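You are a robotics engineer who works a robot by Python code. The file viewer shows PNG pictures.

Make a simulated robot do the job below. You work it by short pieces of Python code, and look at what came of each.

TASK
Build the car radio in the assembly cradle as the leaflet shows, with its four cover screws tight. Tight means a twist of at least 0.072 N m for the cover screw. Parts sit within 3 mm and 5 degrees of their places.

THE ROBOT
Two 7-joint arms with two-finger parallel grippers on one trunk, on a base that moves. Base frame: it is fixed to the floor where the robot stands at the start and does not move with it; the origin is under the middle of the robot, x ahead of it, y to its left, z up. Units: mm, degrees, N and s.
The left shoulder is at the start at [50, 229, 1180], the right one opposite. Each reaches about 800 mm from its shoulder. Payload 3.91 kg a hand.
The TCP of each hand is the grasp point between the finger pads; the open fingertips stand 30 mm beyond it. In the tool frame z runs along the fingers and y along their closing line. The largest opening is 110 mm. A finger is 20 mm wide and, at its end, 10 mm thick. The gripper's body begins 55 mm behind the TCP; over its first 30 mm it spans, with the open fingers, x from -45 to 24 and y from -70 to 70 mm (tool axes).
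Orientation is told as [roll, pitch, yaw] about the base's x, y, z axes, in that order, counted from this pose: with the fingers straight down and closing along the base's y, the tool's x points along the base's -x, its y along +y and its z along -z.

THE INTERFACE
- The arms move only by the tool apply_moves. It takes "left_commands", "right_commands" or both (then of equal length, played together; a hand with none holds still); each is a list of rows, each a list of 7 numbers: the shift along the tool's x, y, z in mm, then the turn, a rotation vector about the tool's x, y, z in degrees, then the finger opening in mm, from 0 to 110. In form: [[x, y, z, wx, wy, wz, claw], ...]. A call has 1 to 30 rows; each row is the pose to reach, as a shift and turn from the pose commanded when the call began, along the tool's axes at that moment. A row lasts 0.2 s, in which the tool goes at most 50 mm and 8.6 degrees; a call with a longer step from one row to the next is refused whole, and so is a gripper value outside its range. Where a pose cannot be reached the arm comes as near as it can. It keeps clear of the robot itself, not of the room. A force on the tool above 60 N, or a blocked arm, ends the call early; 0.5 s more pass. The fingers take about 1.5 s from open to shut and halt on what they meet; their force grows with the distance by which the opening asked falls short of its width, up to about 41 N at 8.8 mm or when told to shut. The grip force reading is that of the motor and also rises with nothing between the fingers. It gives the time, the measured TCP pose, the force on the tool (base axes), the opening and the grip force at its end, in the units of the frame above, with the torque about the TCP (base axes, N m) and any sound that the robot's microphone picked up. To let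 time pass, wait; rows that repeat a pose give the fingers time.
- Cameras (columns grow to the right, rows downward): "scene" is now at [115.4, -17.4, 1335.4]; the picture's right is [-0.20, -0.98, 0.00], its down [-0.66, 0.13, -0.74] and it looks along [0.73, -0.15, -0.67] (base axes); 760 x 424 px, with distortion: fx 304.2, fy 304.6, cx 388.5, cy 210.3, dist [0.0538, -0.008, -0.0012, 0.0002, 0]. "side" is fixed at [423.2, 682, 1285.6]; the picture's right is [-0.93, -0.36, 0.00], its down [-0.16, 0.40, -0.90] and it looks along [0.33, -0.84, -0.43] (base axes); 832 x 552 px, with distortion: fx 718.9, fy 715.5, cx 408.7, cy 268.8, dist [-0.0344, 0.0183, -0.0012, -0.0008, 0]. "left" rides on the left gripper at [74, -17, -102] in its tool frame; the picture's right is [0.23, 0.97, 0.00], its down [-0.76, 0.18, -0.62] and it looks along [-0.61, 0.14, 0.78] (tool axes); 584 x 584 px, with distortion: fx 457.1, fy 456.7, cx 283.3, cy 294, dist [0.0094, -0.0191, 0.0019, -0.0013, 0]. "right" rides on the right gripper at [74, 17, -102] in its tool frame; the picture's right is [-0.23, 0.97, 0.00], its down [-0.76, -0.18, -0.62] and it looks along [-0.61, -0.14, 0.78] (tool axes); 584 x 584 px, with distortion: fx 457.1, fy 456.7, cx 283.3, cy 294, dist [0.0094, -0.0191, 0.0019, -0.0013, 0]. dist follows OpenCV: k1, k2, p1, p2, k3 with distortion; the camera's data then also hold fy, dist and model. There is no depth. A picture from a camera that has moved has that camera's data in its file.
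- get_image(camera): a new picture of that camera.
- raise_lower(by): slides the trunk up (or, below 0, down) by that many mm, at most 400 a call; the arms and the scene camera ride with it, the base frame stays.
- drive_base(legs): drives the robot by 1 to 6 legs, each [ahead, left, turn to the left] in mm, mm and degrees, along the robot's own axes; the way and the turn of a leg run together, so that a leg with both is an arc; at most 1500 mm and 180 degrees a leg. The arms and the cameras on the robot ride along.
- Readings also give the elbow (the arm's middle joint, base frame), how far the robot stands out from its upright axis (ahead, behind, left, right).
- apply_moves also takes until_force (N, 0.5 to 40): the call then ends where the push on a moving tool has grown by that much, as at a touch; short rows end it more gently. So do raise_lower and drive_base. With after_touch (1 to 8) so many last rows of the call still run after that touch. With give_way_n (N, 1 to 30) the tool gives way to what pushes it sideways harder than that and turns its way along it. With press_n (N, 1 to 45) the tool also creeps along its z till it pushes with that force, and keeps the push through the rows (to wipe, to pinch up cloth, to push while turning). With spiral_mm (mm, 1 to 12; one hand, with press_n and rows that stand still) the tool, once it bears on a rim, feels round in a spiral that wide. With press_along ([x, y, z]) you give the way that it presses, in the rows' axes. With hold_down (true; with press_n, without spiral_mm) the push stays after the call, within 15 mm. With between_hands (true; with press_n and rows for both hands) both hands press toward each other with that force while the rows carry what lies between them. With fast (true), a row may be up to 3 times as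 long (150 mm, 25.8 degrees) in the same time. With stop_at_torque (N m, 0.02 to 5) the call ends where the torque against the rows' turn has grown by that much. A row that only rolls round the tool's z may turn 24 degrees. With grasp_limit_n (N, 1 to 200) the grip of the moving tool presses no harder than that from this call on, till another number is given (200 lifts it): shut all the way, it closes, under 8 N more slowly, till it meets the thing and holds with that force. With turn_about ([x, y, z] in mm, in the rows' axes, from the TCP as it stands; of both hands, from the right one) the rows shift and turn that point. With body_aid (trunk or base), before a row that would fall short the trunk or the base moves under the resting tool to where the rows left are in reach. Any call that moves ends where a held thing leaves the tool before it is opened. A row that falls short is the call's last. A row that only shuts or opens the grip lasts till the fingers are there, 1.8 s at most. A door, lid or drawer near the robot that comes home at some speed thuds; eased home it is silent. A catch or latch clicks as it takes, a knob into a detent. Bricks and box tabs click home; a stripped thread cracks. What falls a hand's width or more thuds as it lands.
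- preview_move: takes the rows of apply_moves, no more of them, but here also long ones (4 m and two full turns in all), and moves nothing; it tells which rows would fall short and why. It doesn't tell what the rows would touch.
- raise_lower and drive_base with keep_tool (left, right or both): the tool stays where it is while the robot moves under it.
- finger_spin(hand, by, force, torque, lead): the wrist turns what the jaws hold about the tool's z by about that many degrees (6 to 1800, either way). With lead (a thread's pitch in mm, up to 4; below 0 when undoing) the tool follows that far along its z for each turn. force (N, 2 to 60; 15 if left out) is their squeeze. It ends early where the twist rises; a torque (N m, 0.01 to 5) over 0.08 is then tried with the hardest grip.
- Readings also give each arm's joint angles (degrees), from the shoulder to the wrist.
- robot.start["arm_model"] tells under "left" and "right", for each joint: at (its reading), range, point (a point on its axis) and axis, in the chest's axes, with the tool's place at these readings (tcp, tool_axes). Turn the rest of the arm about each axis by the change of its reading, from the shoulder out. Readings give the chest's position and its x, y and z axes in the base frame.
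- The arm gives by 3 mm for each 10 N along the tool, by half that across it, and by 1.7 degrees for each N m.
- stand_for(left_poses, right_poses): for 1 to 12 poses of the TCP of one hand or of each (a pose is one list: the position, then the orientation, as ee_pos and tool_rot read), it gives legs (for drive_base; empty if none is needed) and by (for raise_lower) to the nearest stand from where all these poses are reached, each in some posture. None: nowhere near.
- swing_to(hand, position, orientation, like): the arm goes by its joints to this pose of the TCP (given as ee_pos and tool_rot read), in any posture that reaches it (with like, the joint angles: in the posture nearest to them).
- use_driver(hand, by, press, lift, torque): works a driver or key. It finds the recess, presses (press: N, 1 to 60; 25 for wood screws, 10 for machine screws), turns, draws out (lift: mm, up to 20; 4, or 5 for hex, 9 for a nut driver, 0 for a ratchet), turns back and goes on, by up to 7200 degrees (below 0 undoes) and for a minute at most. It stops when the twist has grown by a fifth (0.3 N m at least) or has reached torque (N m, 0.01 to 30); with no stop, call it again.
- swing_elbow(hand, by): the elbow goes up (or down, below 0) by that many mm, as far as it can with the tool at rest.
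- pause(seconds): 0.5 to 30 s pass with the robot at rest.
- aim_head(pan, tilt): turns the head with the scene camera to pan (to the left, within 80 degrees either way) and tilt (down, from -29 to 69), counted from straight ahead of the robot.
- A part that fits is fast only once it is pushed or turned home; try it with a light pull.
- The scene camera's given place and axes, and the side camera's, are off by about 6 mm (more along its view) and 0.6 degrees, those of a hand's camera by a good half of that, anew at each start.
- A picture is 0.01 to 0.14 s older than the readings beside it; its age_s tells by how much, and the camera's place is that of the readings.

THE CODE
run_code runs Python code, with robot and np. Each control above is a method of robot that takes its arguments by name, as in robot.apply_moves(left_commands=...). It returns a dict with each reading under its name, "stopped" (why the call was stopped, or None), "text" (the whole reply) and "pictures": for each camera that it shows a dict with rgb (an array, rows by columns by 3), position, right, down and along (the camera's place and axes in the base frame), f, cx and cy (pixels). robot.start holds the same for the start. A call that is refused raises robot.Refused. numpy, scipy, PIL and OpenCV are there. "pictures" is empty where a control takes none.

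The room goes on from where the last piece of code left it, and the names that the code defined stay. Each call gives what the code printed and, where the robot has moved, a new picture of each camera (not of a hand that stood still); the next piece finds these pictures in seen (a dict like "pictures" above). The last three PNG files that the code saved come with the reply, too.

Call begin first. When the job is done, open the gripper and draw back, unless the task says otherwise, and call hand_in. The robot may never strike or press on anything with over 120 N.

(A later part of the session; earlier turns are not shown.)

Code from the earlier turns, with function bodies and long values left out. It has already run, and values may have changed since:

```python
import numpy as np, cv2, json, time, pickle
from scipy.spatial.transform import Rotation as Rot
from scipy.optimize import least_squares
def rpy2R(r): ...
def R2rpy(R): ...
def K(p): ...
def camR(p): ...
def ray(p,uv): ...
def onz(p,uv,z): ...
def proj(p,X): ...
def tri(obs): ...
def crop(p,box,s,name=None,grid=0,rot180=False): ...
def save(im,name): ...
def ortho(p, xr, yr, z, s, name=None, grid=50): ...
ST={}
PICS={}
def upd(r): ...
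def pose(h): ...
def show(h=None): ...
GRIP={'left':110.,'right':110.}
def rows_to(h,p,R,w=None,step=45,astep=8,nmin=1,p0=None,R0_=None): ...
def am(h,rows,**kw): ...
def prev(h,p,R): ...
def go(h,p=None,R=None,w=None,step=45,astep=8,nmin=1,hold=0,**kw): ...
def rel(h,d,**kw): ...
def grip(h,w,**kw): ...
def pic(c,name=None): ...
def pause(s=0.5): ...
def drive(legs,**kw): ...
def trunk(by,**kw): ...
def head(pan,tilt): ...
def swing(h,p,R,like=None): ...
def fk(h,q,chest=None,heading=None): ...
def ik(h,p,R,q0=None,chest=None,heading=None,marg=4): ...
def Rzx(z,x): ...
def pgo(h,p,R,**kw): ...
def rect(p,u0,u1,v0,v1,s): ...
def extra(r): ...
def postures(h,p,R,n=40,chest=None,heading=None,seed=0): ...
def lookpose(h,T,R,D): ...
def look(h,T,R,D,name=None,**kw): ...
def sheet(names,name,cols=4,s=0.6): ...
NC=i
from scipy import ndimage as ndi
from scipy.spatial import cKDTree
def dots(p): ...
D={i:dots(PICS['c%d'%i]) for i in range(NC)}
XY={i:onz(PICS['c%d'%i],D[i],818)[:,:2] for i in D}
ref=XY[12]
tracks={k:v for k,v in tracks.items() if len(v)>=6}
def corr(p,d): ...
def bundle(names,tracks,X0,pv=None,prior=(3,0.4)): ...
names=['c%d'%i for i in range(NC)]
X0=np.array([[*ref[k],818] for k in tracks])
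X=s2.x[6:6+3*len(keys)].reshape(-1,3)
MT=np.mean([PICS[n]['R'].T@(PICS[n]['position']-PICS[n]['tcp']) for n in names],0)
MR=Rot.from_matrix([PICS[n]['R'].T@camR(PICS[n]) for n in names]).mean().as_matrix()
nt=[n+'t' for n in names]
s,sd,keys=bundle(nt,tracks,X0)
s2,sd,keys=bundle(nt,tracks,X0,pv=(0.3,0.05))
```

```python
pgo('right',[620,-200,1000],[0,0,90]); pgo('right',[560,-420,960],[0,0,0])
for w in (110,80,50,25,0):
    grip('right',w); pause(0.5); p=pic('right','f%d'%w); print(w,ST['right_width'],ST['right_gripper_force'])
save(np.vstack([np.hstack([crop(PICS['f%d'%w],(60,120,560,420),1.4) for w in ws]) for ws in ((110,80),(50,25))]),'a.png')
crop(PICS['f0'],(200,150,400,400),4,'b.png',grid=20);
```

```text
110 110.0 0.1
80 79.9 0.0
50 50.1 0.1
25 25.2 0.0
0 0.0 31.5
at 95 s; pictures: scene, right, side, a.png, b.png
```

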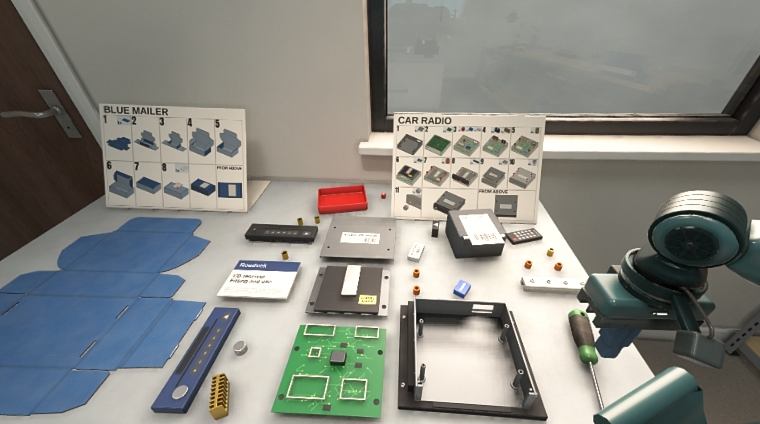

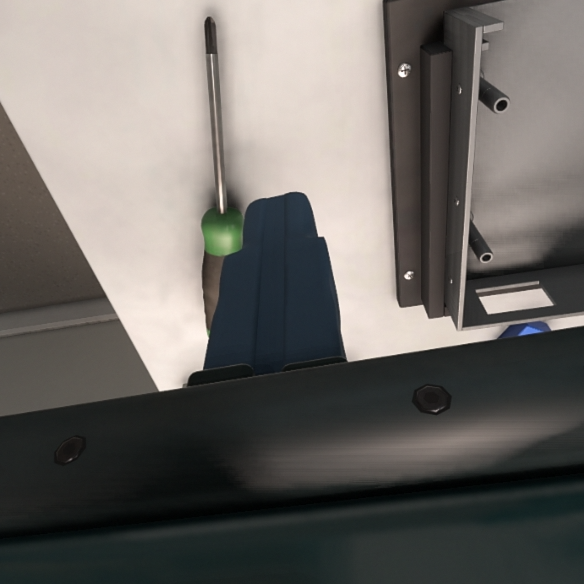

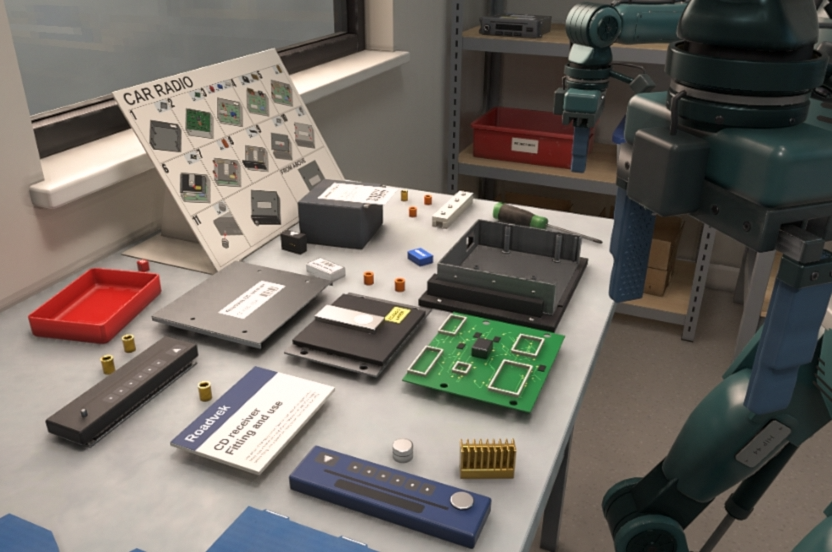

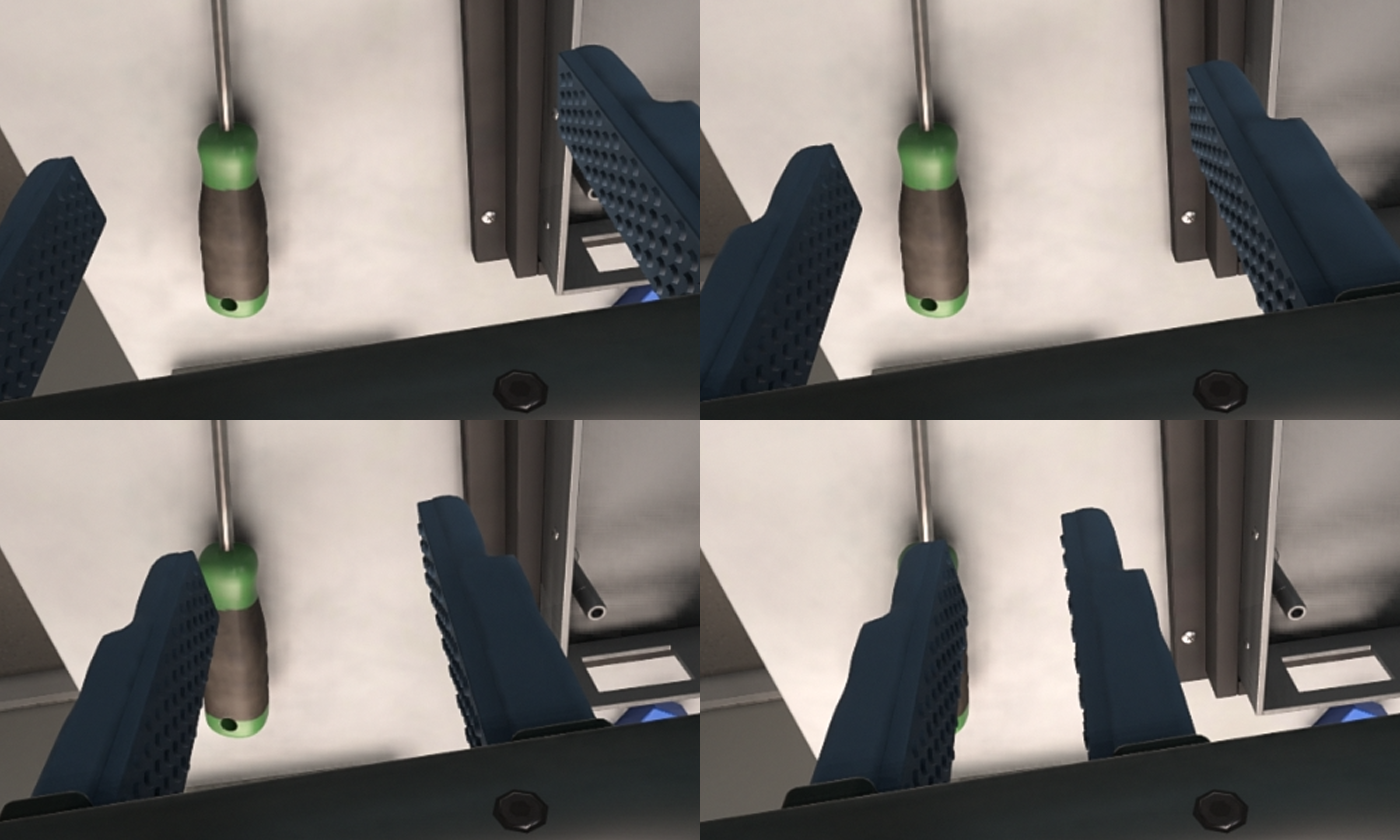

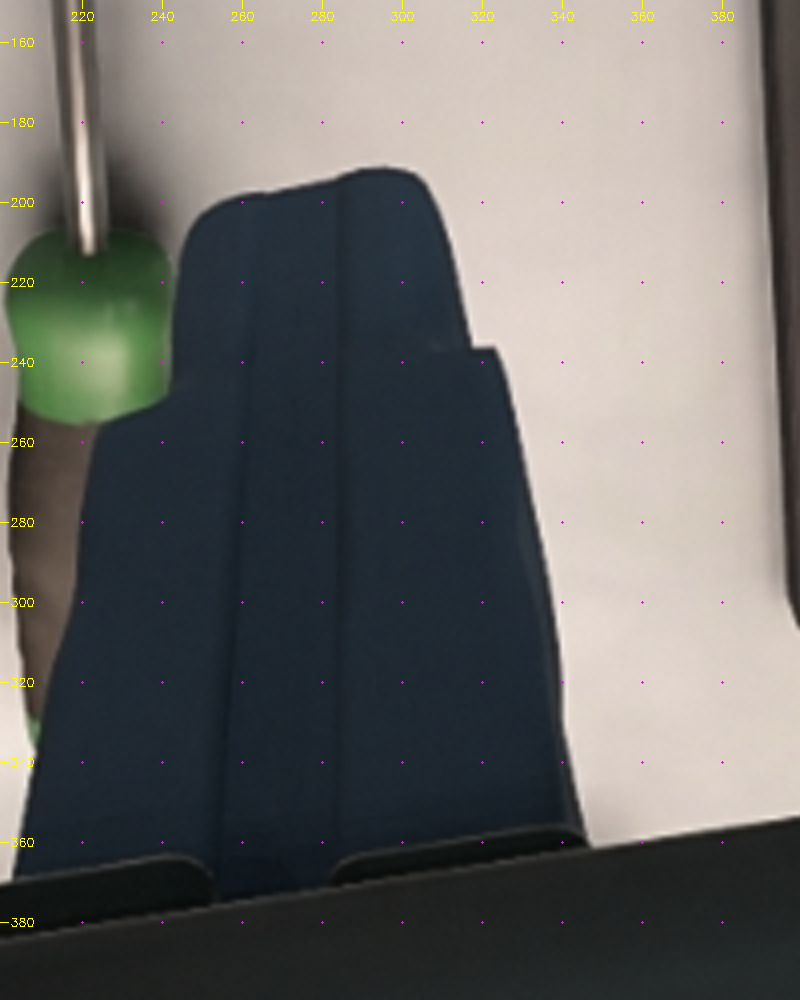

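```python
def toolcam(h,d=None):
    mt,mr=MOUNT[h]
    p=dict(position=mt,right=mr[:,0],down=mr[:,1],along=mr[:,2],f=457.1,fy=456.7,cx=283.3,cy=294.0,dist=np.array([0.0094,-0.0191,0.0019,-0.0013,0]))
    return p if d is None else corr(p,d)
MOUNT={'right':(np.array([74,17.2,-101.6]),MR)}
d=np.array([0.35,2.4,-1.4,-0.165,-0.02,-0.23])
tc=toolcam('right',d); print(tc['position'])
tiles=[]
for sg in (-1,1):
    row=[]
    for w in (110,80,50,25):
        c=[proj(tc,[x,sg*w/2,30]) for x in (10,-10)]
        m=(c[0]+c[1])/2; box=(int(m[0])-22,int(m[1])-35,int(m[0])+22,int(m[1])+35)
        im=PICS['f%d'%w]['rgb']; im=(255*(im/255.)**0.6).astype(np.uint8)
        t=crop(im,box,8,grid=10)
        for u in c: cv2.drawMarker(t,(int((u[0]-box[0]+.5)*8),int((u[1]-box[1]+.5)*8)),(255,0,0),cv2.MARKER_CROSS,10,1)
        row.append(t); print(sg,w,c)
    tiles.append(np.hstack(row))
save(np.vstack(tiles),'a.png')
```

```text
[  72.94   17.31 -104.19]
-1 110 [array([116.18, 224.45]), array([140.88, 271.6 ])]
-1 80 [array([158.17, 215.61]), array([180.06, 264.02])]
-1 50 [array([201.3 , 206.54]), array([220.22, 256.25])]
-1 25 [array([238.15, 198.8 ]), array([254.46, 249.64])]
1 110 [array([453.08, 153.69]), array([453.04, 211.37])]
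1 80 [array([402.82, 164.2 ]), array([406.77, 220.26])]
1 50 [array([354.04, 174.44]), array([361.77, 228.93])]
1 25 [array([314.47, 182.76]), array([325.2 , 235.98])]
at 95 s; pictures: a.png
```

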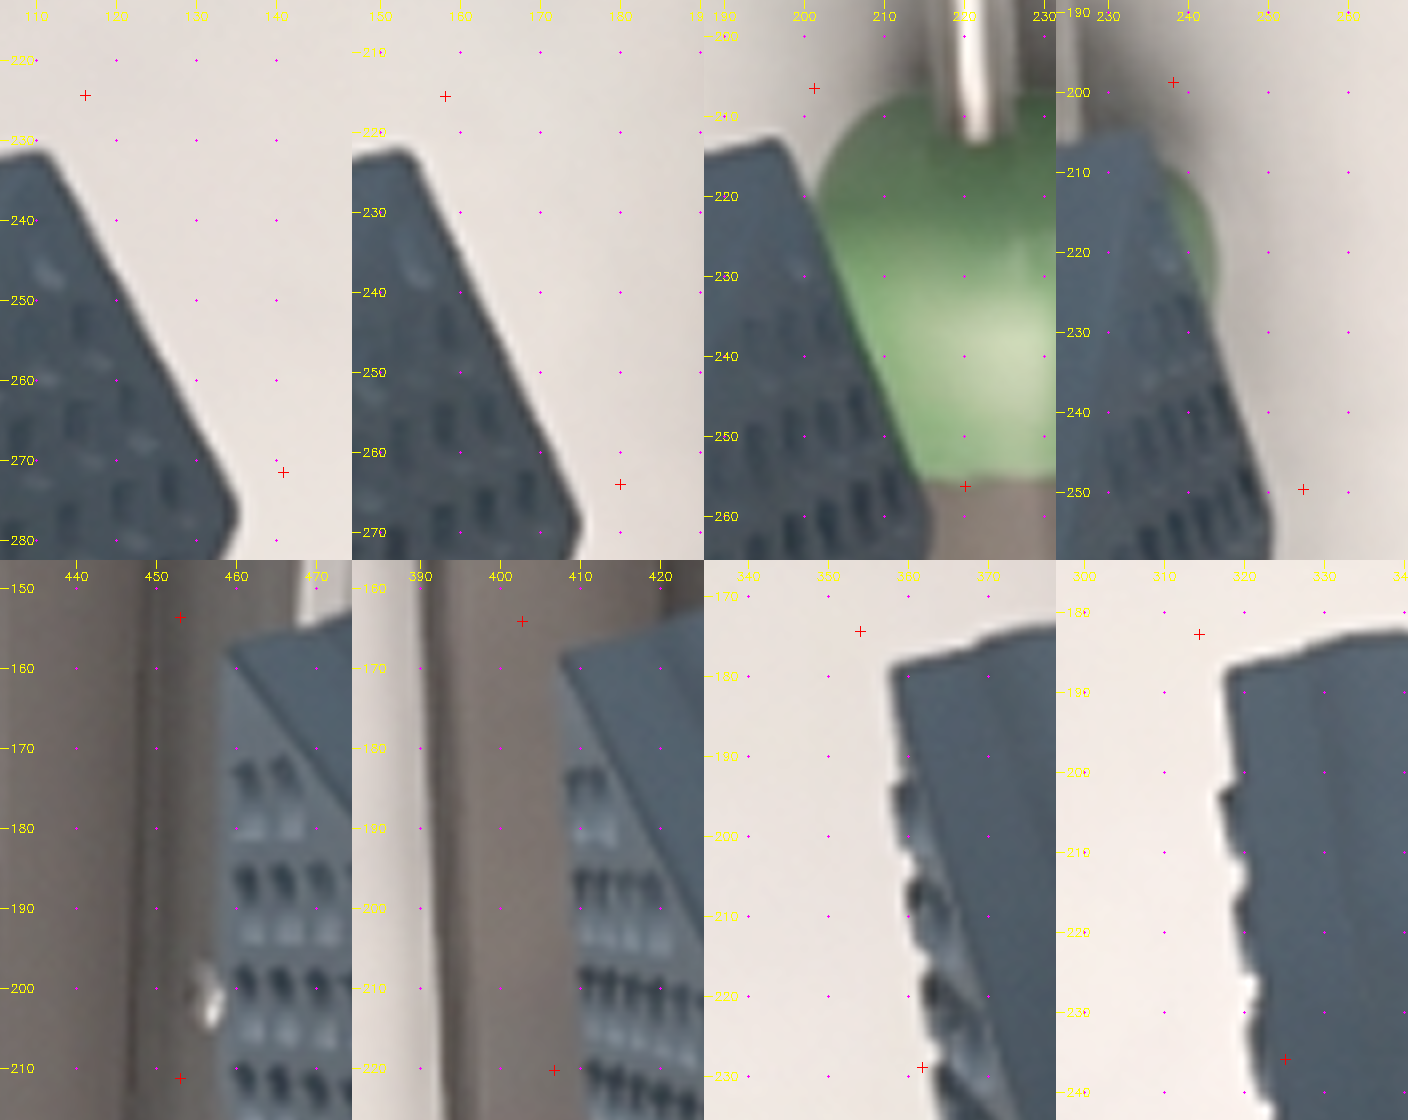

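```python
FOBS=[(-1,1,110,(111.2,230.8)),(-1,1,79.9,(153.6,221.8)),(-1,1,50.1,(197,212.4)),(-1,1,25.2,(234.2,204.4)),
(-1,-1,110,(135.6,276.3)),(-1,-1,79.9,(175.3,268.5)),(-1,-1,50.1,(216,260.5)),(-1,-1,25.2,(250.7,253.7)),
(1,1,110,(458.2,157.7)),(1,1,79.9,(407.2,168.3)),(1,1,50.1,(357.7,178.7)),(1,1,25.2,(317.4,187.1))]
def f(x):
    return np.concatenate([proj(tc,[x[0]+sx*x[4],x[1]+sg*(w/2+x[3]),x[2]])-uv for sg,sx,w,uv in FOBS])
s=least_squares(f,[0,0,30,0,10]);print(s.x,s.fun)
```

```text
[ 0.17 -0.15 26.86  0.82  9.64] [-0.23 -0.48  0.05 -0.4   0.08 -0.07  0.09  0.17 -0.07 -0.23  0.13 -0.11 -0.08  0.11 -0.14  0.26  0.22  0.18 -0.17  0.25 -0.04  0.14  0.13  0.11]
at 95 s; pictures: none, as the robot has not moved
```

```python
lib = r'''
INTR=dict(f=457.1,fy=456.7,cx=283.3,cy=294.0,dist=np.array([0.0094,-0.0191,0.0019,-0.0013,0]))
def camfrom(h,P,Q):
    mt,mr=TRUE[h]; Rn=Q@mr
    return dict(INTR,position=P+Q@mt,right=Rn[:,0],down=Rn[:,1],along=Rn[:,2],tcp=np.array(P),R=np.array(Q),hand=h)
def tcam(h): return camfrom(h,np.zeros(3),np.eye(3))
def fuse(p):
    # mean of the TCP reading and of the pose that the camera's data imply
    h=p['hand']; mt,mr=MOUNT[h]
    Q2=camR(p)@mr.T; Q=Rot.from_matrix([p['R'],Q2]).mean().as_matrix()
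    P2=np.array(p['position'])-Q@mt
    return (p['tcp']+P2)/2,Q
CMD={}
def sync(h): CMD[h]=pose(h)
def am(h,rows,**kw):
    if h not in CMD: sync(h)
    GRIP[h]=rows[-1][6]
    r=robot.apply_moves(**{h+'_commands':rows},**kw); upd(r); extra(r)
    P,Q=CMD[h]; l=np.array(rows[-1]); Qn=Q@Rot.from_rotvec(l[3:6],degrees=True).as_matrix()
    if 'turn_about' in kw:
        a=np.array(kw['turn_about'],float); Pn=P+Q@(a+l[:3])-Qn@a
    else: Pn=P+Q@l[:3]
    Pm,Qm=pose(h)
    special=any(k in kw for k in('press_n','give_way_n','spiral_mm','body_aid'))
    if r['stopped'] or special or np.linalg.norm(Pm-Pn)>6: sync(h)
    else: CMD[h]=(Pn,Qn)
    return r
def rows_to(h,p,R,w=None,step=45,astep=8,nmin=1):
    if h not in CMD: sync(h)
    P0,Q0=CMD[h]
    if p is None: p=P0
    if R is None: R=Q0
    R=np.array(R,float)
    if R.shape==(3,): R=rpy2R(R)
    d=Q0.T@(np.array(p,float)-P0); rv=Rot.from_matrix(Q0.T@R).as_rotvec(degrees=True)
    n=int(max(nmin,np.ceil(np.linalg.norm(d)/step),np.ceil(np.linalg.norm(rv)/astep)))
    if w is None: w=GRIP[h]
    return [[*map(float,d*(i+1)/n),*map(float,rv*(i+1)/n),float(w)] for i in range(n)]
def go(h,p=None,R=None,w=None,step=45,astep=8,nmin=1,hold=0,**kw):
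    if h not in CMD: sync(h)
    if R is None: R=CMD[h][1]
    if p is None: p=CMD[h][0]
    for it in range(8):
        rows=rows_to(h,p,R,w,step,astep,nmin)
        last=len(rows)+hold<=30
        rows=rows+[rows[-1]]*hold if last else rows[:28]
        r=am(h,rows,**kw)
        if r['stopped'] or last: break
    return r
def rel(h,d,**kw):
    if h not in CMD: sync(h)
    return go(h,CMD[h][0]+np.array(d,float),None,**kw)
def pgo(h,p=None,R=None,**kw):
    t=prev(h,p,R)
    if not t.startswith('every row is in reach'):
        print('PREVIEW:',t); raise RuntimeError('preview')
    r=go(h,p,R,**kw)
    if r['stopped'] and 'until_force' not in kw: print('STOPPED',r['stopped']); raise RuntimeError('stopped')
    return r
def pic(c,name=None):
    r=robot.get_image(camera=c); p=r['pictures'][c]
    if c in('left','right'):
        p['tcp'],p['R']=pose(c); p['hand']=c
        if c in TRUE:
            raw=p; P,Q=fuse(raw); p=camfrom(c,P,Q); p['rgb']=raw['rgb']; p['raw']={k:v for k,v in raw.items() if k!='rgb'}
        p['w']=ST[c+'_width']; p['cmd']=CMD.get(c); p['q']=ST[c+'_joint angles']; p['chest']=ST['chest position']
    if name:
        PICS[name]=p; pickle.dump(p,open('pic_%s.pkl'%name,'wb'))
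    return p
def drive(legs,**kw):
    r=robot.drive_base(legs=legs,**kw); upd(r); extra(r); CMD.clear(); return r
def trunk(by,**kw):
    r=robot.raise_lower(by=by,**kw); upd(r); extra(r); CMD.clear(); return r
def swing(h,p,R,like=None):
    R=np.array(R,float)
    if R.shape==(3,3): R=R2rpy(R)
    kw={} if like is None else {'like':[float(x) for x in like]}
    r=robot.swing_to(hand=h,position=[float(x) for x in p],orientation=[float(x) for x in R],**kw); upd(r); extra(r); sync(h); return r
def setpose(p,P,Q):
    q=dict(p); q.update(camfrom(p['hand'],P,Q)); return q
'''
open('lib4.py','w').write(lib); exec(lib)
# joint fit with fingertips
def fitmount(h,names,tracks,X0,FOBS):
    keys=list(tracks); n=len(names)
    obs=[[(a,uv) for a,k in enumerate(keys) for (ii,uv) in tracks[k] if ii==i] for i in range(n)]
    idx=[np.array([a for a,_ in o]) for o in obs]; UV=[np.array([u for _,u in o]) for o in obs]
    PQ=[fuse(PICS[m].get('raw',PICS[m])) for m in names]; nk=3*len(keys)
    def f(x):
        tcx=toolcam(h,x[:6]); TRUE[h]=(tcx['position'],camR(tcx))
        X=x[9:9+nk].reshape(-1,3); res=[x[:3]/3*0.2,x[3:6]/0.4*0.2,[(x[6]-29.5)/0.7*0.2]]
        for sg,sx,w,uv in FOBS: res.append((proj(tcx,[sx*x[7],sg*(w/2+x[8]),x[6]])-uv)*0.4)
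        for i in range(n):
            e=x[9+nk+6*i:][:6]; P,Q=PQ[i]
            q=camfrom(h,P+e[:3],Rot.from_rotvec(e[3:],degrees=True).as_matrix()@Q)
            res+=[e[:3]/0.55*0.2,e[3:]/0.08*0.2]
            if len(idx[i]): res.append((proj(q,X[idx[i]])-UV[i]).ravel())
        return np.concatenate(res)
    s=least_squares(f,np.r_[np.zeros(6),29.5,9.7,0.8,X0.ravel(),np.zeros(6*n)],loss='soft_l1',f_scale=0.5); f(s.x)
    print('mount',s.x[:9],TRUE[h][0],'sd',np.sqrt(np.diag(np.linalg.inv(s.jac.T@s.jac))*0.04)[:9])
    E=s.x[9+nk:].reshape(-1,6); print('pose err sd',E.std(0))
    return s.x[9:9+nk].reshape(-1,3),E,PQ
TRUE={}
DOTS,E,PQ=fitmount('right',names,tracks,X0,FOBS); print(DOTS[:,2].mean())
for n,e,(P,Q) in zip(names,E,PQ):
    PICS[n+'b']=setpose(PICS[n],P+e[:3],Rot.from_rotvec(e[3:],degrees=True).as_matrix()@Q)
def pnp(p,X,uv,sp=0.55,sr=0.08,spx=0.2):
    P,Q=p['tcp'],p['R']; h=p['hand']
    def f(e):
        q=camfrom(h,P+e[:3],Rot.from_rotvec(e[3:],degrees=True).as_matrix()@Q)
        return np.r_[e[:3]/sp,e[3:]/sr,(proj(q,X)-uv).ravel()/spx]
    s=least_squares(f,np.zeros(6),loss='soft_l1',f_scale=2.5); e=s.x
    return setpose(p,P+e[:3],Rot.from_rotvec(e[3:],degrees=True).as_matrix()@Q),e,np.sqrt(np.mean(s.fun[6:]**2))*spx
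def locate(p,DOTS,**kw):
    uv=dots(p); A=onz(p,uv,DOTS[:,2].mean())[:,:2]; ref=DOTS[:,:2]
    d=(ref[:,None]-A[None]).reshape(-1,2); d=d[np.abs(d).max(1)<6]
    n=np.array([len(x) for x in cKDTree(d).query_ball_point(d,0.8)]); off=d[n.argmax()]
    dist,j=cKDTree(A+off).query(ref); m=dist<1.3
    q,e,rms=pnp(p,DOTS[m],uv[j[m]],**kw)
    dist,j=cKDTree(uv).query(proj(q,DOTS)); m=dist<1.2
    q,e,rms=pnp(p,DOTS[m],uv[j[m]],**kw)
    return q,e,rms,m.sum()
grip('right',110); sync('right')
pgo('right',[580,-200,960],[0,0,0])
for k,(P,yaw) in enumerate([([580,-35,940],0),([585,-35,940],0),([585,-30,940],0),([585,-30,910],0),([580,-35,940],0),([560,-80,970],0),([610,-60,940],90),([610,-60,910],90),([580,-35,940],0)]):
    pgo('right',P,[0,0,yaw]);pause(0.5);p=pic('right','t%d'%k); q,e,rms,n=locate(p,DOTS)
    C=CMD['right']
    print(P,'true-cmd',q['tcp']-C[0],Rot.from_matrix(q['R']@C[1].T).as_rotvec(degrees=True),'read-true',p['raw']['tcp']-q['tcp'],round(rms,2),n)
```

```text
mount [ 0.69  1.2   0.35 -0.17 -0.09 -0.14 28.96  9.6   0.83] [  72.71   17.61 -102.08] sd [0.15 0.42 0.66 0.04 0.06 0.06 0.63 0.07 0.11]
pose err sd [0.39 0.43 0.48 0.04 0.03 0.04]
818.3248024838385
[580, -35, 940] true-cmd [ 1.35  1.75 -1.72] [-0.25  0.01  0.09] read-true [0.15 0.35 0.82] 0.15 43
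[585, -35, 940] true-cmd [ 0.4   1.77 -1.77] [-0.26  0.03  0.1 ] read-true [-0.2   0.93 -0.03] 0.15 42
[585, -30, 940] true-cmd [ 0.29  1.35 -2.45] [-0.2   0.02  0.12] read-true [ 0.81 -0.15 -0.05] 0.14 42
[585, -30, 910] true-cmd [ 0.35  1.48 -2.4 ] [-0.26  0.01  0.09] read-true [-0.35  0.02 -0.2 ] 0.19 37
[580, -35, 940] true-cmd [ 0.78  1.84 -2.23] [-0.24  0.06  0.11] read-true [ 0.22 -0.44  1.43] 0.15 43
[560, -80, 970] true-cmd [-1.4   1.81 -2.49] [-0.24 -0.08  0.09] read-true [-0.1  -0.51  0.09] 0.1 41
[610, -60, 940] true-cmd [ 0.19  0.92 -2.54] [-0.37 -0.05  0.12] read-true [ 0.11 -0.12  0.74] 0.16 44
[610, -60, 910] true-cmd [-0.14  0.84 -1.09] [-0.41 -0.04  0.14] read-true [ 0.24  0.86 -0.71] 0.15 42
[580, -35, 940] true-cmd [-0.85  1.17 -2.95] [-0.44 -0.06 -0.  ] read-true [-0.05  0.33  0.45] 0.15 42
at 114 s; pictures: scene, right, side
```

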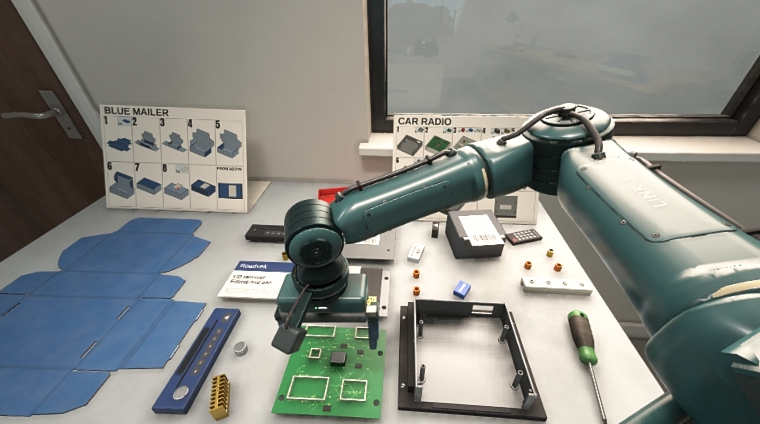

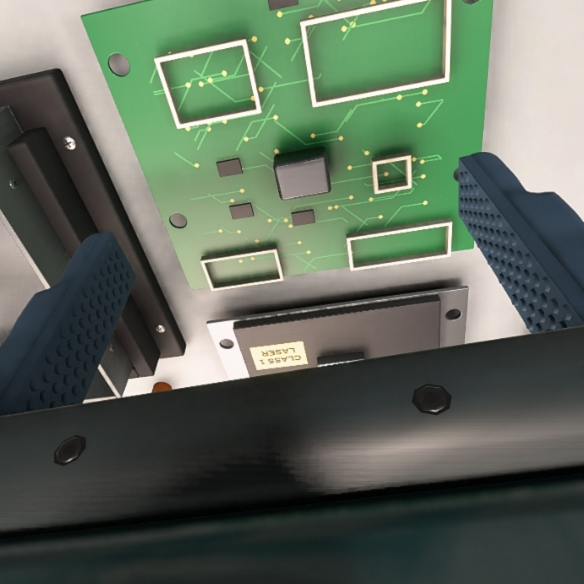

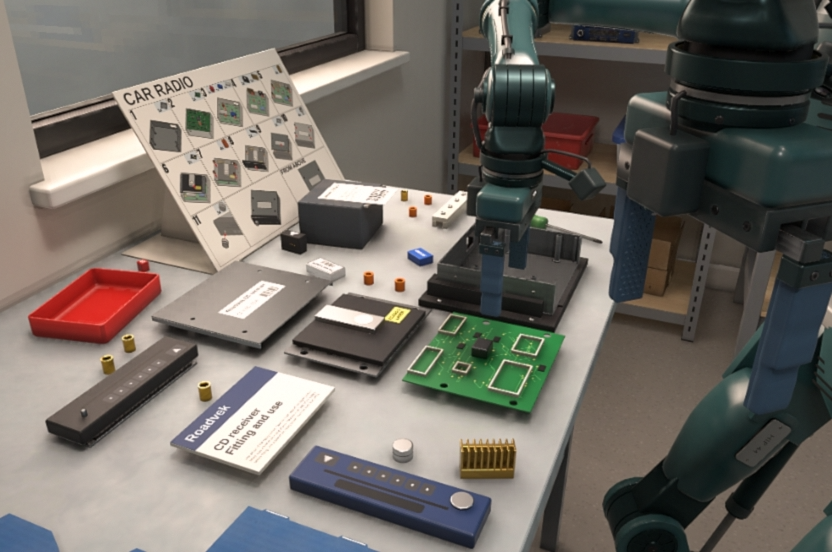

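```python
lib = r'''
VAR={}
def sync(h): CMD[h]=pose(h); VAR[h]=0.45
def blend(h,P,Q,v):
    P0,Q0=CMD[h]; k=VAR[h]/(VAR[h]+v)
    CMD[h]=(P0+k*(P-P0),Rot.from_rotvec(k*Rot.from_matrix(Q@Q0.T).as_rotvec()).as_matrix()@Q0); VAR[h]*=(1-k)
def am(h,rows,**kw):
    if h not in CMD: sync(h)
    GRIP[h]=rows[-1][6]
    r=robot.apply_moves(**{h+'_commands':rows},**kw); upd(r); extra(r)
    P,Q=CMD[h]; l=np.array(rows[-1]); Qn=Q@Rot.from_rotvec(l[3:6],degrees=True).as_matrix()
    if 'turn_about' in kw:
        a=np.array(kw['turn_about'],float); Pn=P+Q@(a+l[:3])-Qn@a
    else: Pn=P+Q@l[:3]
    Pm,Qm=pose(h)
    special=any(k in kw for k in('press_n','give_way_n','spiral_mm','body_aid'))
    if r['stopped'] or special or np.linalg.norm(Pm-Pn)>4: sync(h)
    else:
        CMD[h]=(Pn,Qn); L=np.linalg.norm(l[:3])+3*np.linalg.norm(l[3:6])
        if L>0.01:
            VAR[h]=VAR.get(h,0.45)+min(0.8,0.06+L*0.008); blend(h,Pm,Qm,0.45)
    return r
def pic(c,name=None,upd_=True):
    r=robot.get_image(camera=c); p=r['pictures'][c]
    if c in('left','right'):
        p['tcp'],p['R']=pose(c); p['hand']=c
        if c in TRUE:
            raw=p; P,Q=fuse(raw)
            if c not in CMD: sync(c)
            key=tuple(np.round(raw['position']))
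            if upd_ and np.linalg.norm(np.array(LASTP.get(c,(0,0,0)))-raw['position'])>0.35:
                blend(c,2*P-raw['tcp'],camR(raw)@MOUNT[c][1].T,0.45); LASTP[c]=raw['position']
            p=camfrom(c,*CMD[c]); p['rgb']=raw['rgb']; p['raw']={k:v for k,v in raw.items() if k!='rgb'}
        p['w']=ST[c+'_width']; p['q']=ST[c+'_joint angles']; p['chest']=ST['chest position']
    if name:
        PICS[name]=p; pickle.dump(p,open('pic_%s.pkl'%name,'wb'))
    return p
LASTP={}
def settle(h,p,R,tol=0.5,n=2):
    R=np.array(R,float)
    if R.shape==(3,): R=rpy2R(R)
    for i in range(n):
        pic(h); P,Q=CMD[h]
        if np.linalg.norm(P-p)<tol and Rot.from_matrix(Q.T@R).magnitude()<np.radians(0.2): break
        go(h,p,R,hold=1)
'''
open('lib5.py','w').write(lib); exec(lib); sync('right')
T=[645,-262,830]
i=0
for yaw,D,ro,pi in [(0,250,0,0),(0,260,0,18),(-60,250,0,0),(45,240,0,0),(90,250,0,0),(135,250,0,0),(180,250,0,0),(180,220,0,15)]:
    try:
        look('right',T,[ro,pi,yaw],D,'h%d'%i);i+=1
    except RuntimeError: pass
sheet(['h%d'%k for k in range(i)],'a.png',cols=3,s=0.8)
crop(PICS['h1'],(0,0,584,400),2.4,'b.png');crop(PICS['h%d'%(i-1)],(0,0,584,400),2.4,'c.png');
```

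```text
at 132 s; pictures: scene, right, side, a.png, b.png, c.png
```

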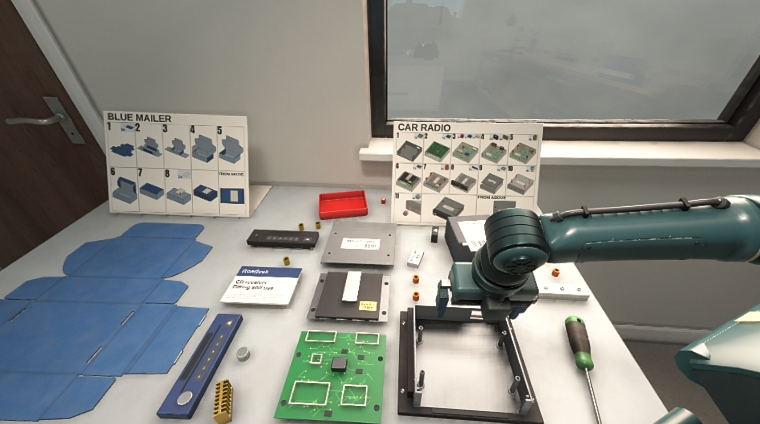

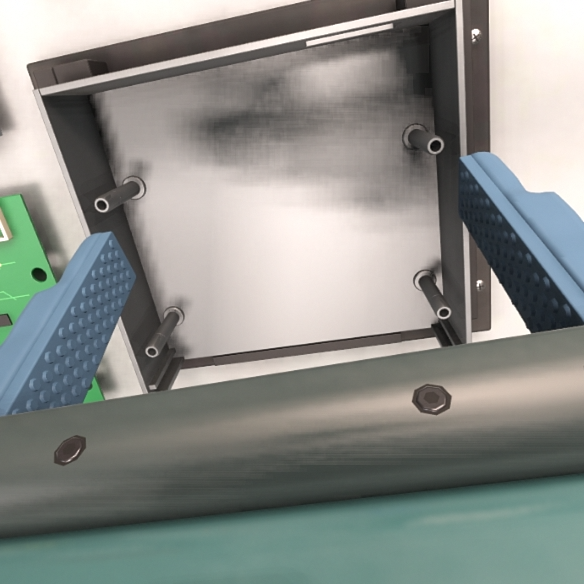

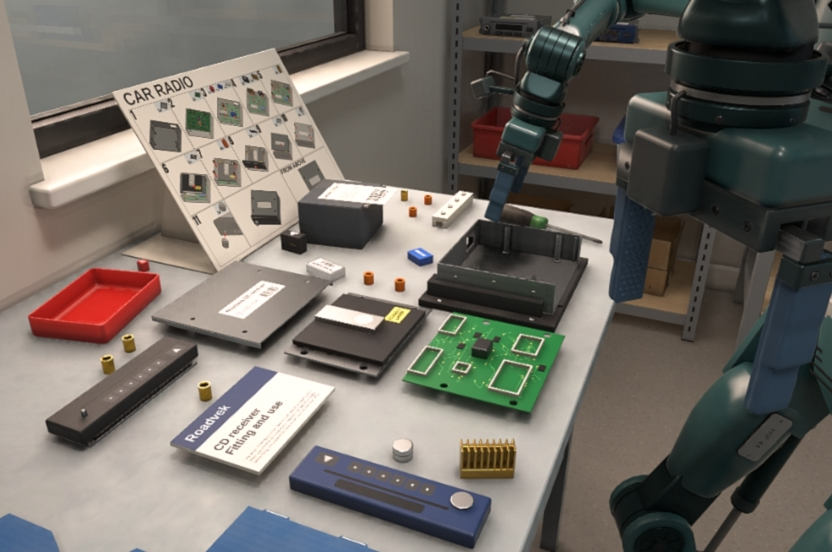

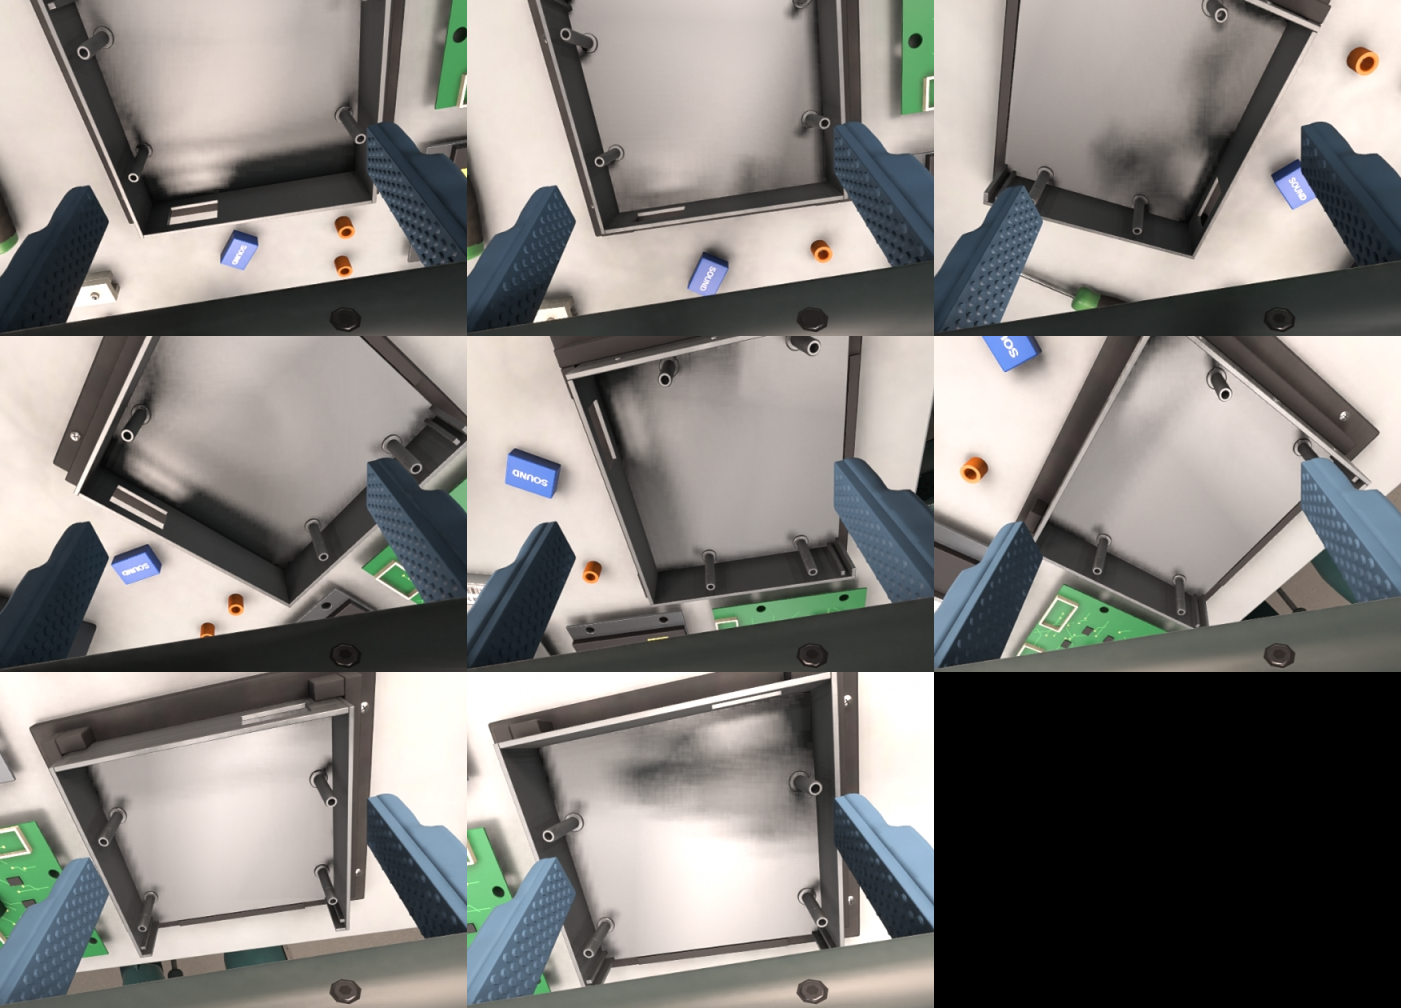

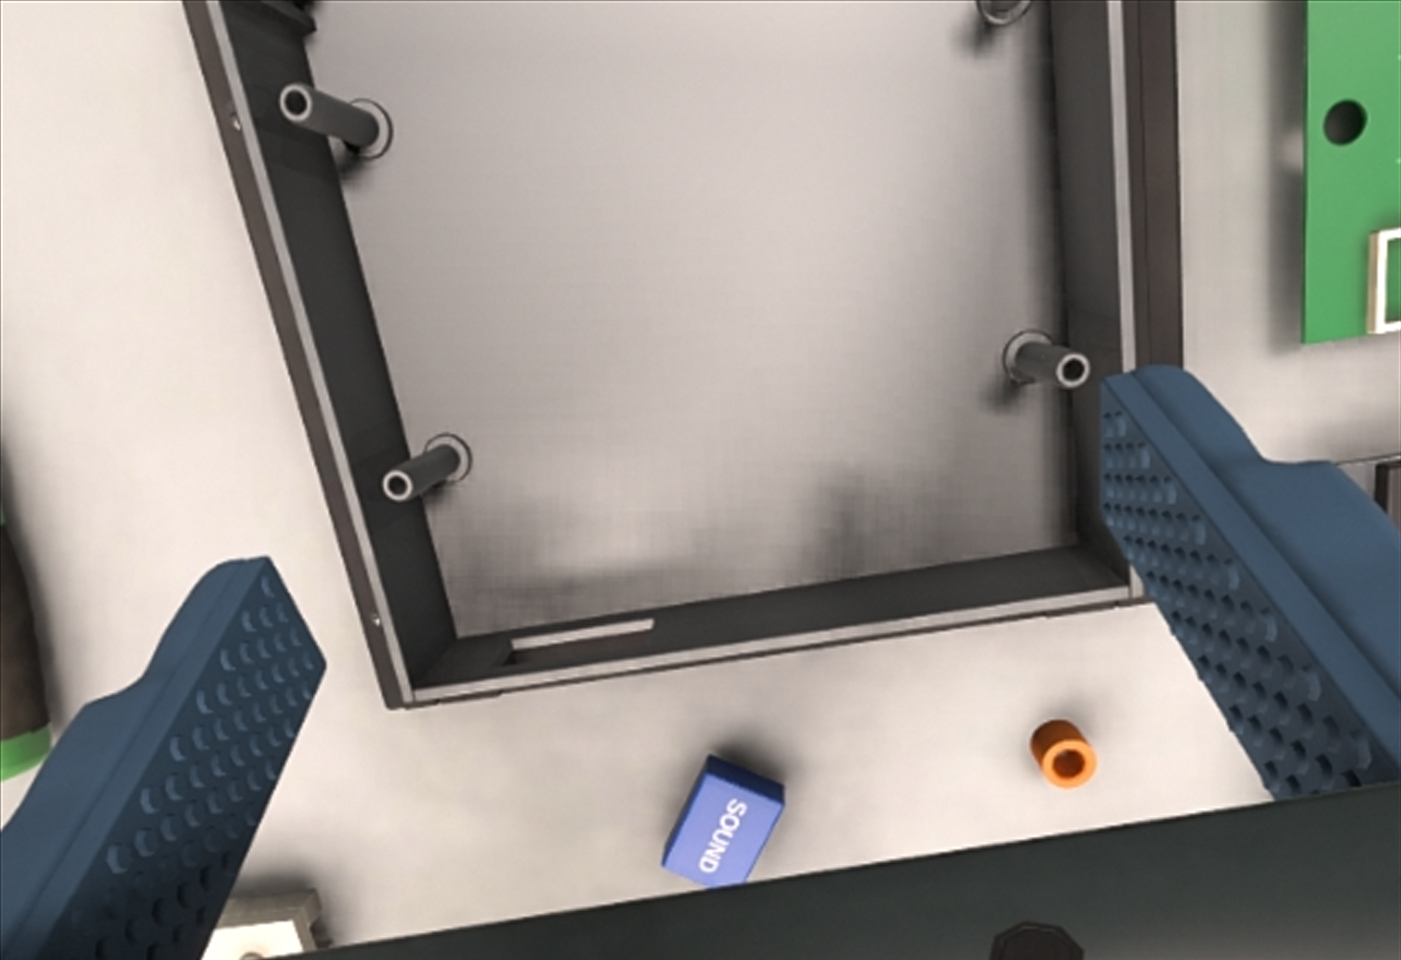

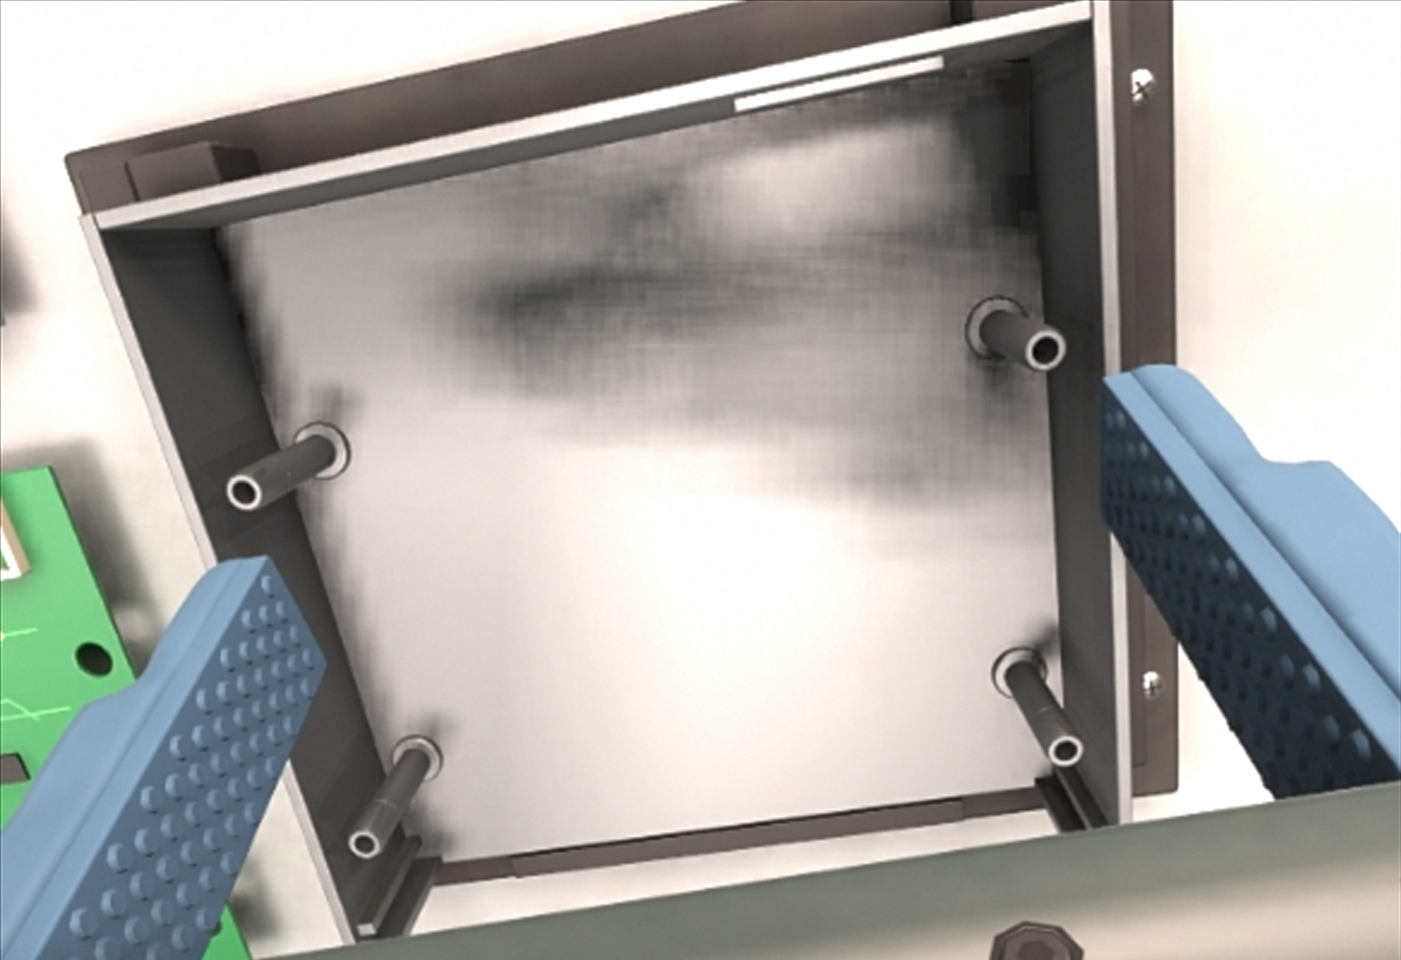

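```python
lib = r'''
def gray(p):
    if 'g' not in p: p['g']=p['rgb'].astype(np.float32).mean(2)
    return p['g']
def samp(p,X,ch=None):
    uv=proj(p,X); im=gray(p) if ch is None else ch
    return ndi.map_coordinates(im,[uv[...,1],uv[...,0]],order=1,mode='nearest')
def ringfind(p,X,ri,ro,search=3,sign=1,ch=None,ex=(1,0,0),ey=(0,1,0)):
    # bright ring between ri and ro with a dark inside (sign -1: the other way round); gives pixel of its middle
    X=np.array(X,float); ex=np.array(ex,float); ey=np.array(ey,float); s=8; R=ro+search+1
    g=np.arange(-R*s,R*s+1)/s; A,B=np.meshgrid(g,g,indexing='ij')
    I=samp(p,X+A[...,None]*ex+B[...,None]*ey,ch).astype(np.float32)
    t=np.arange(-int(ro*s),int(ro*s)+1)/s; rr=np.hypot(*np.meshgrid(t,t))
    ring=((rr>ri)&(rr<=ro)).astype(np.float32); inn=(rr<=ri).astype(np.float32)
    T=sign*(ring/ring.sum()-inn/inn.sum())
    C=cv2.matchTemplate(I,T.astype(np.float32),cv2.TM_CCORR); C=ndi.gaussian_filter(C,1.5)
    i,j=np.unravel_index(C.argmax(),C.shape); di=dj=0
    if 0<i<C.shape[0]-1 and 0<j<C.shape[1]-1:
        di=0.5*(C[i-1,j]-C[i+1,j])/(C[i-1,j]-2*C[i,j]+C[i+1,j]); dj=0.5*(C[i,j-1]-C[i,j+1])/(C[i,j-1]-2*C[i,j]+C[i,j+1])
    o=int(ro*s); Y=X+((i+di+o)/s-R)*ex+((j+dj+o)/s-R)*ey
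    return proj(p,Y),Y,float(C.max())
def vis(p,X,m=6):
    # False where a point is out of the picture or hidden by the hand
    u,v=proj(p,X)
    if not(m<u<584-m and m<v<584-m): return False
    h=p['hand']
    lim=(418-u*0.155) if h=='right' else (315+u*0.165)
    if v>lim-m: return False
    tc=tcam(h); w=p['w']
    for sg in(-1,1):
        pts=np.array([[x,sg*(w/2+y),z] for x in(-10,10) for y,z in((0,30),(9,29),(17,3),(0,-45),(20,-45))])
        hull=cv2.convexHull(proj(tc,pts).astype(np.float32))
        if cv2.pointPolygonTest(hull,(float(u),float(v)),True)>-m: return False
    return True
def bundle2(names,obs,X0,sp=0.5,sr=0.08,spx=0.25,write=True):
    # obs: list of (picture name, point index, uv)
    n=len(names); X0=np.array(X0,float); nk=X0.size
    by={m:([o[1] for o in obs if o[0]==m],np.array([o[2] for o in obs if o[0]==m])) for m in names}
    def cam(m,e): p=PICS[m]; return camfrom(p['hand'],p['tcp']+e[:3],Rot.from_rotvec(e[3:],degrees=True).as_matrix()@p['R'])
    def f(x):
        X=x[:nk].reshape(-1,3); res=[(X-X0).ravel()/50]
        for i,m in enumerate(names):
            e=x[nk+6*i:][:6]; res+=[e[:3]/sp,e[3:]/sr]
            if by[m][0]: res.append((proj(cam(m,e),X[by[m][0]])-by[m][1]).ravel()/spx)
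        return np.concatenate(res)
    s=least_squares(f,np.r_[X0.ravel(),np.zeros(6*n)],loss='soft_l1',f_scale=2.5); X=s.x[:nk].reshape(-1,3)
    for i,m in enumerate(names):
        c=cam(m,s.x[nk+6*i:][:6])
        if write: q=dict(PICS[m]); q.update(c); PICS[m+'b']=q
        if by[m][0]: print(m,s.x[nk+6*i:][:3],np.linalg.norm(proj(c,X[by[m][0]])-by[m][1],axis=1))
    return X
def oview(p,O,ex,ey,ar,br,s,name=None,grid=10,marks=(),gamma=1):
    # view of the plane through O; picture up = ex, picture left = ey
    O=np.array(O,float); ex=np.array(ex,float); ey=np.array(ey,float)
    a=ar[1]-(np.arange(int((ar[1]-ar[0])*s))+0.5)/s; b=br[1]-(np.arange(int((br[1]-br[0])*s))+0.5)/s
    A,B=np.meshgrid(a,b,indexing='ij'); uv=proj(p,O+A[...,None]*ex+B[...,None]*ey).astype(np.float32)
    c=cv2.remap(np.ascontiguousarray(p['rgb']),uv[...,0],uv[...,1],cv2.INTER_CUBIC)
    if gamma!=1: c=(255*(c/255.)**gamma).astype(np.uint8)
    if grid:
        ga=np.arange(np.ceil(ar[0]/grid)*grid,ar[1],grid); gb=np.arange(np.ceil(br[0]/grid)*grid,br[1],grid)
        for x in ga:
            r=int((ar[1]-x)*s); cv2.putText(c,'%g'%x,(2,r+4),0,0.4,(255,255,0),1)
            for y in gb: cv2.drawMarker(c,(int((br[1]-y)*s),r),(255,0,255),cv2.MARKER_CROSS,4,1)
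        for y in gb: cv2.putText(c,'%g'%y,(int((br[1]-y)*s)-10,12),0,0.4,(255,255,0),1)
    for m in marks: cv2.drawMarker(c,(int((br[1]-m[1])*s),int((ar[1]-m[0])*s)),(255,0,0),cv2.MARKER_CROSS,11,1)
    if name: save(c,name)
    return c
'''
open('lib6.py','w').write(lib); exec(lib)
RR,e=tri([(PICS['h7'],(435.2,145)),(PICS['h1'],(165.2,202))]);print(RR,e)
zt=RR[2]
P0=np.array([onz(PICS['h7'],uv,zt) for uv in [(151.7,351.5),(443.8,312.5),(101.7,205.5),(435.2,145)]]);print(P0)
hn=['h%d'%i for i in range(8)];obs=[]
for m in hn:
    for k in range(4):
        if vis(PICS[m],P0[k]):
            uv,Y,sc=ringfind(PICS[m],P0[k],1.9,3.0)
            if sc>25: obs.append((m,k,uv))
POST=bundle2(hn,obs,P0);print(POST)
print([np.linalg.norm(POST[a]-POST[b]) for a,b in((0,1),(2,3),(0,2),(1,3),(0,3),(1,2))])
```

```text
[ 646.12 -328.35  862.26] [1.2, 0.9]
[[ 572.83 -176.19  862.26]
 [ 566.92 -325.72  862.26]
 [ 651.23 -179.25  862.26]
 [ 645.87 -328.79  862.26]]
h0 [-0.52 -0.67 -0.7 ] [0.03 0.2  0.05]
h1 [-0.26 -0.42 -0.63] [0.05 0.19 0.18]
h2 [-0.18  0.6   0.13] [0.08 0.06]
h3 [ 0.23 -0.12  0.32] [0.16 0.09]
h4 [0.51 0.12 0.21] [0.03 0.04 0.08 0.03]
h5 [-0.38  0.17  0.31] [0.07 0.04 0.09]
h6 [-0.18  0.09 -0.02] [0.08 0.04 0.1  0.03]
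h7 [0.95 0.18 0.25] [0.09 0.04 0.09 0.03]
[[ 572.12 -174.04  859.07]
 [ 566.25 -326.12  859.11]
 [ 652.2  -177.27  859.32]
 [ 646.25 -329.22  859.25]]
[np.float64(152.19294784996922), np.float64(152.06358269328513), np.float64(80.14067858333152), np.float64(80.06631055772978), np.float64(171.97831547311182), np.float64(171.87959598019373)]
at 132 s; pictures: none, as the robot has not moved
```

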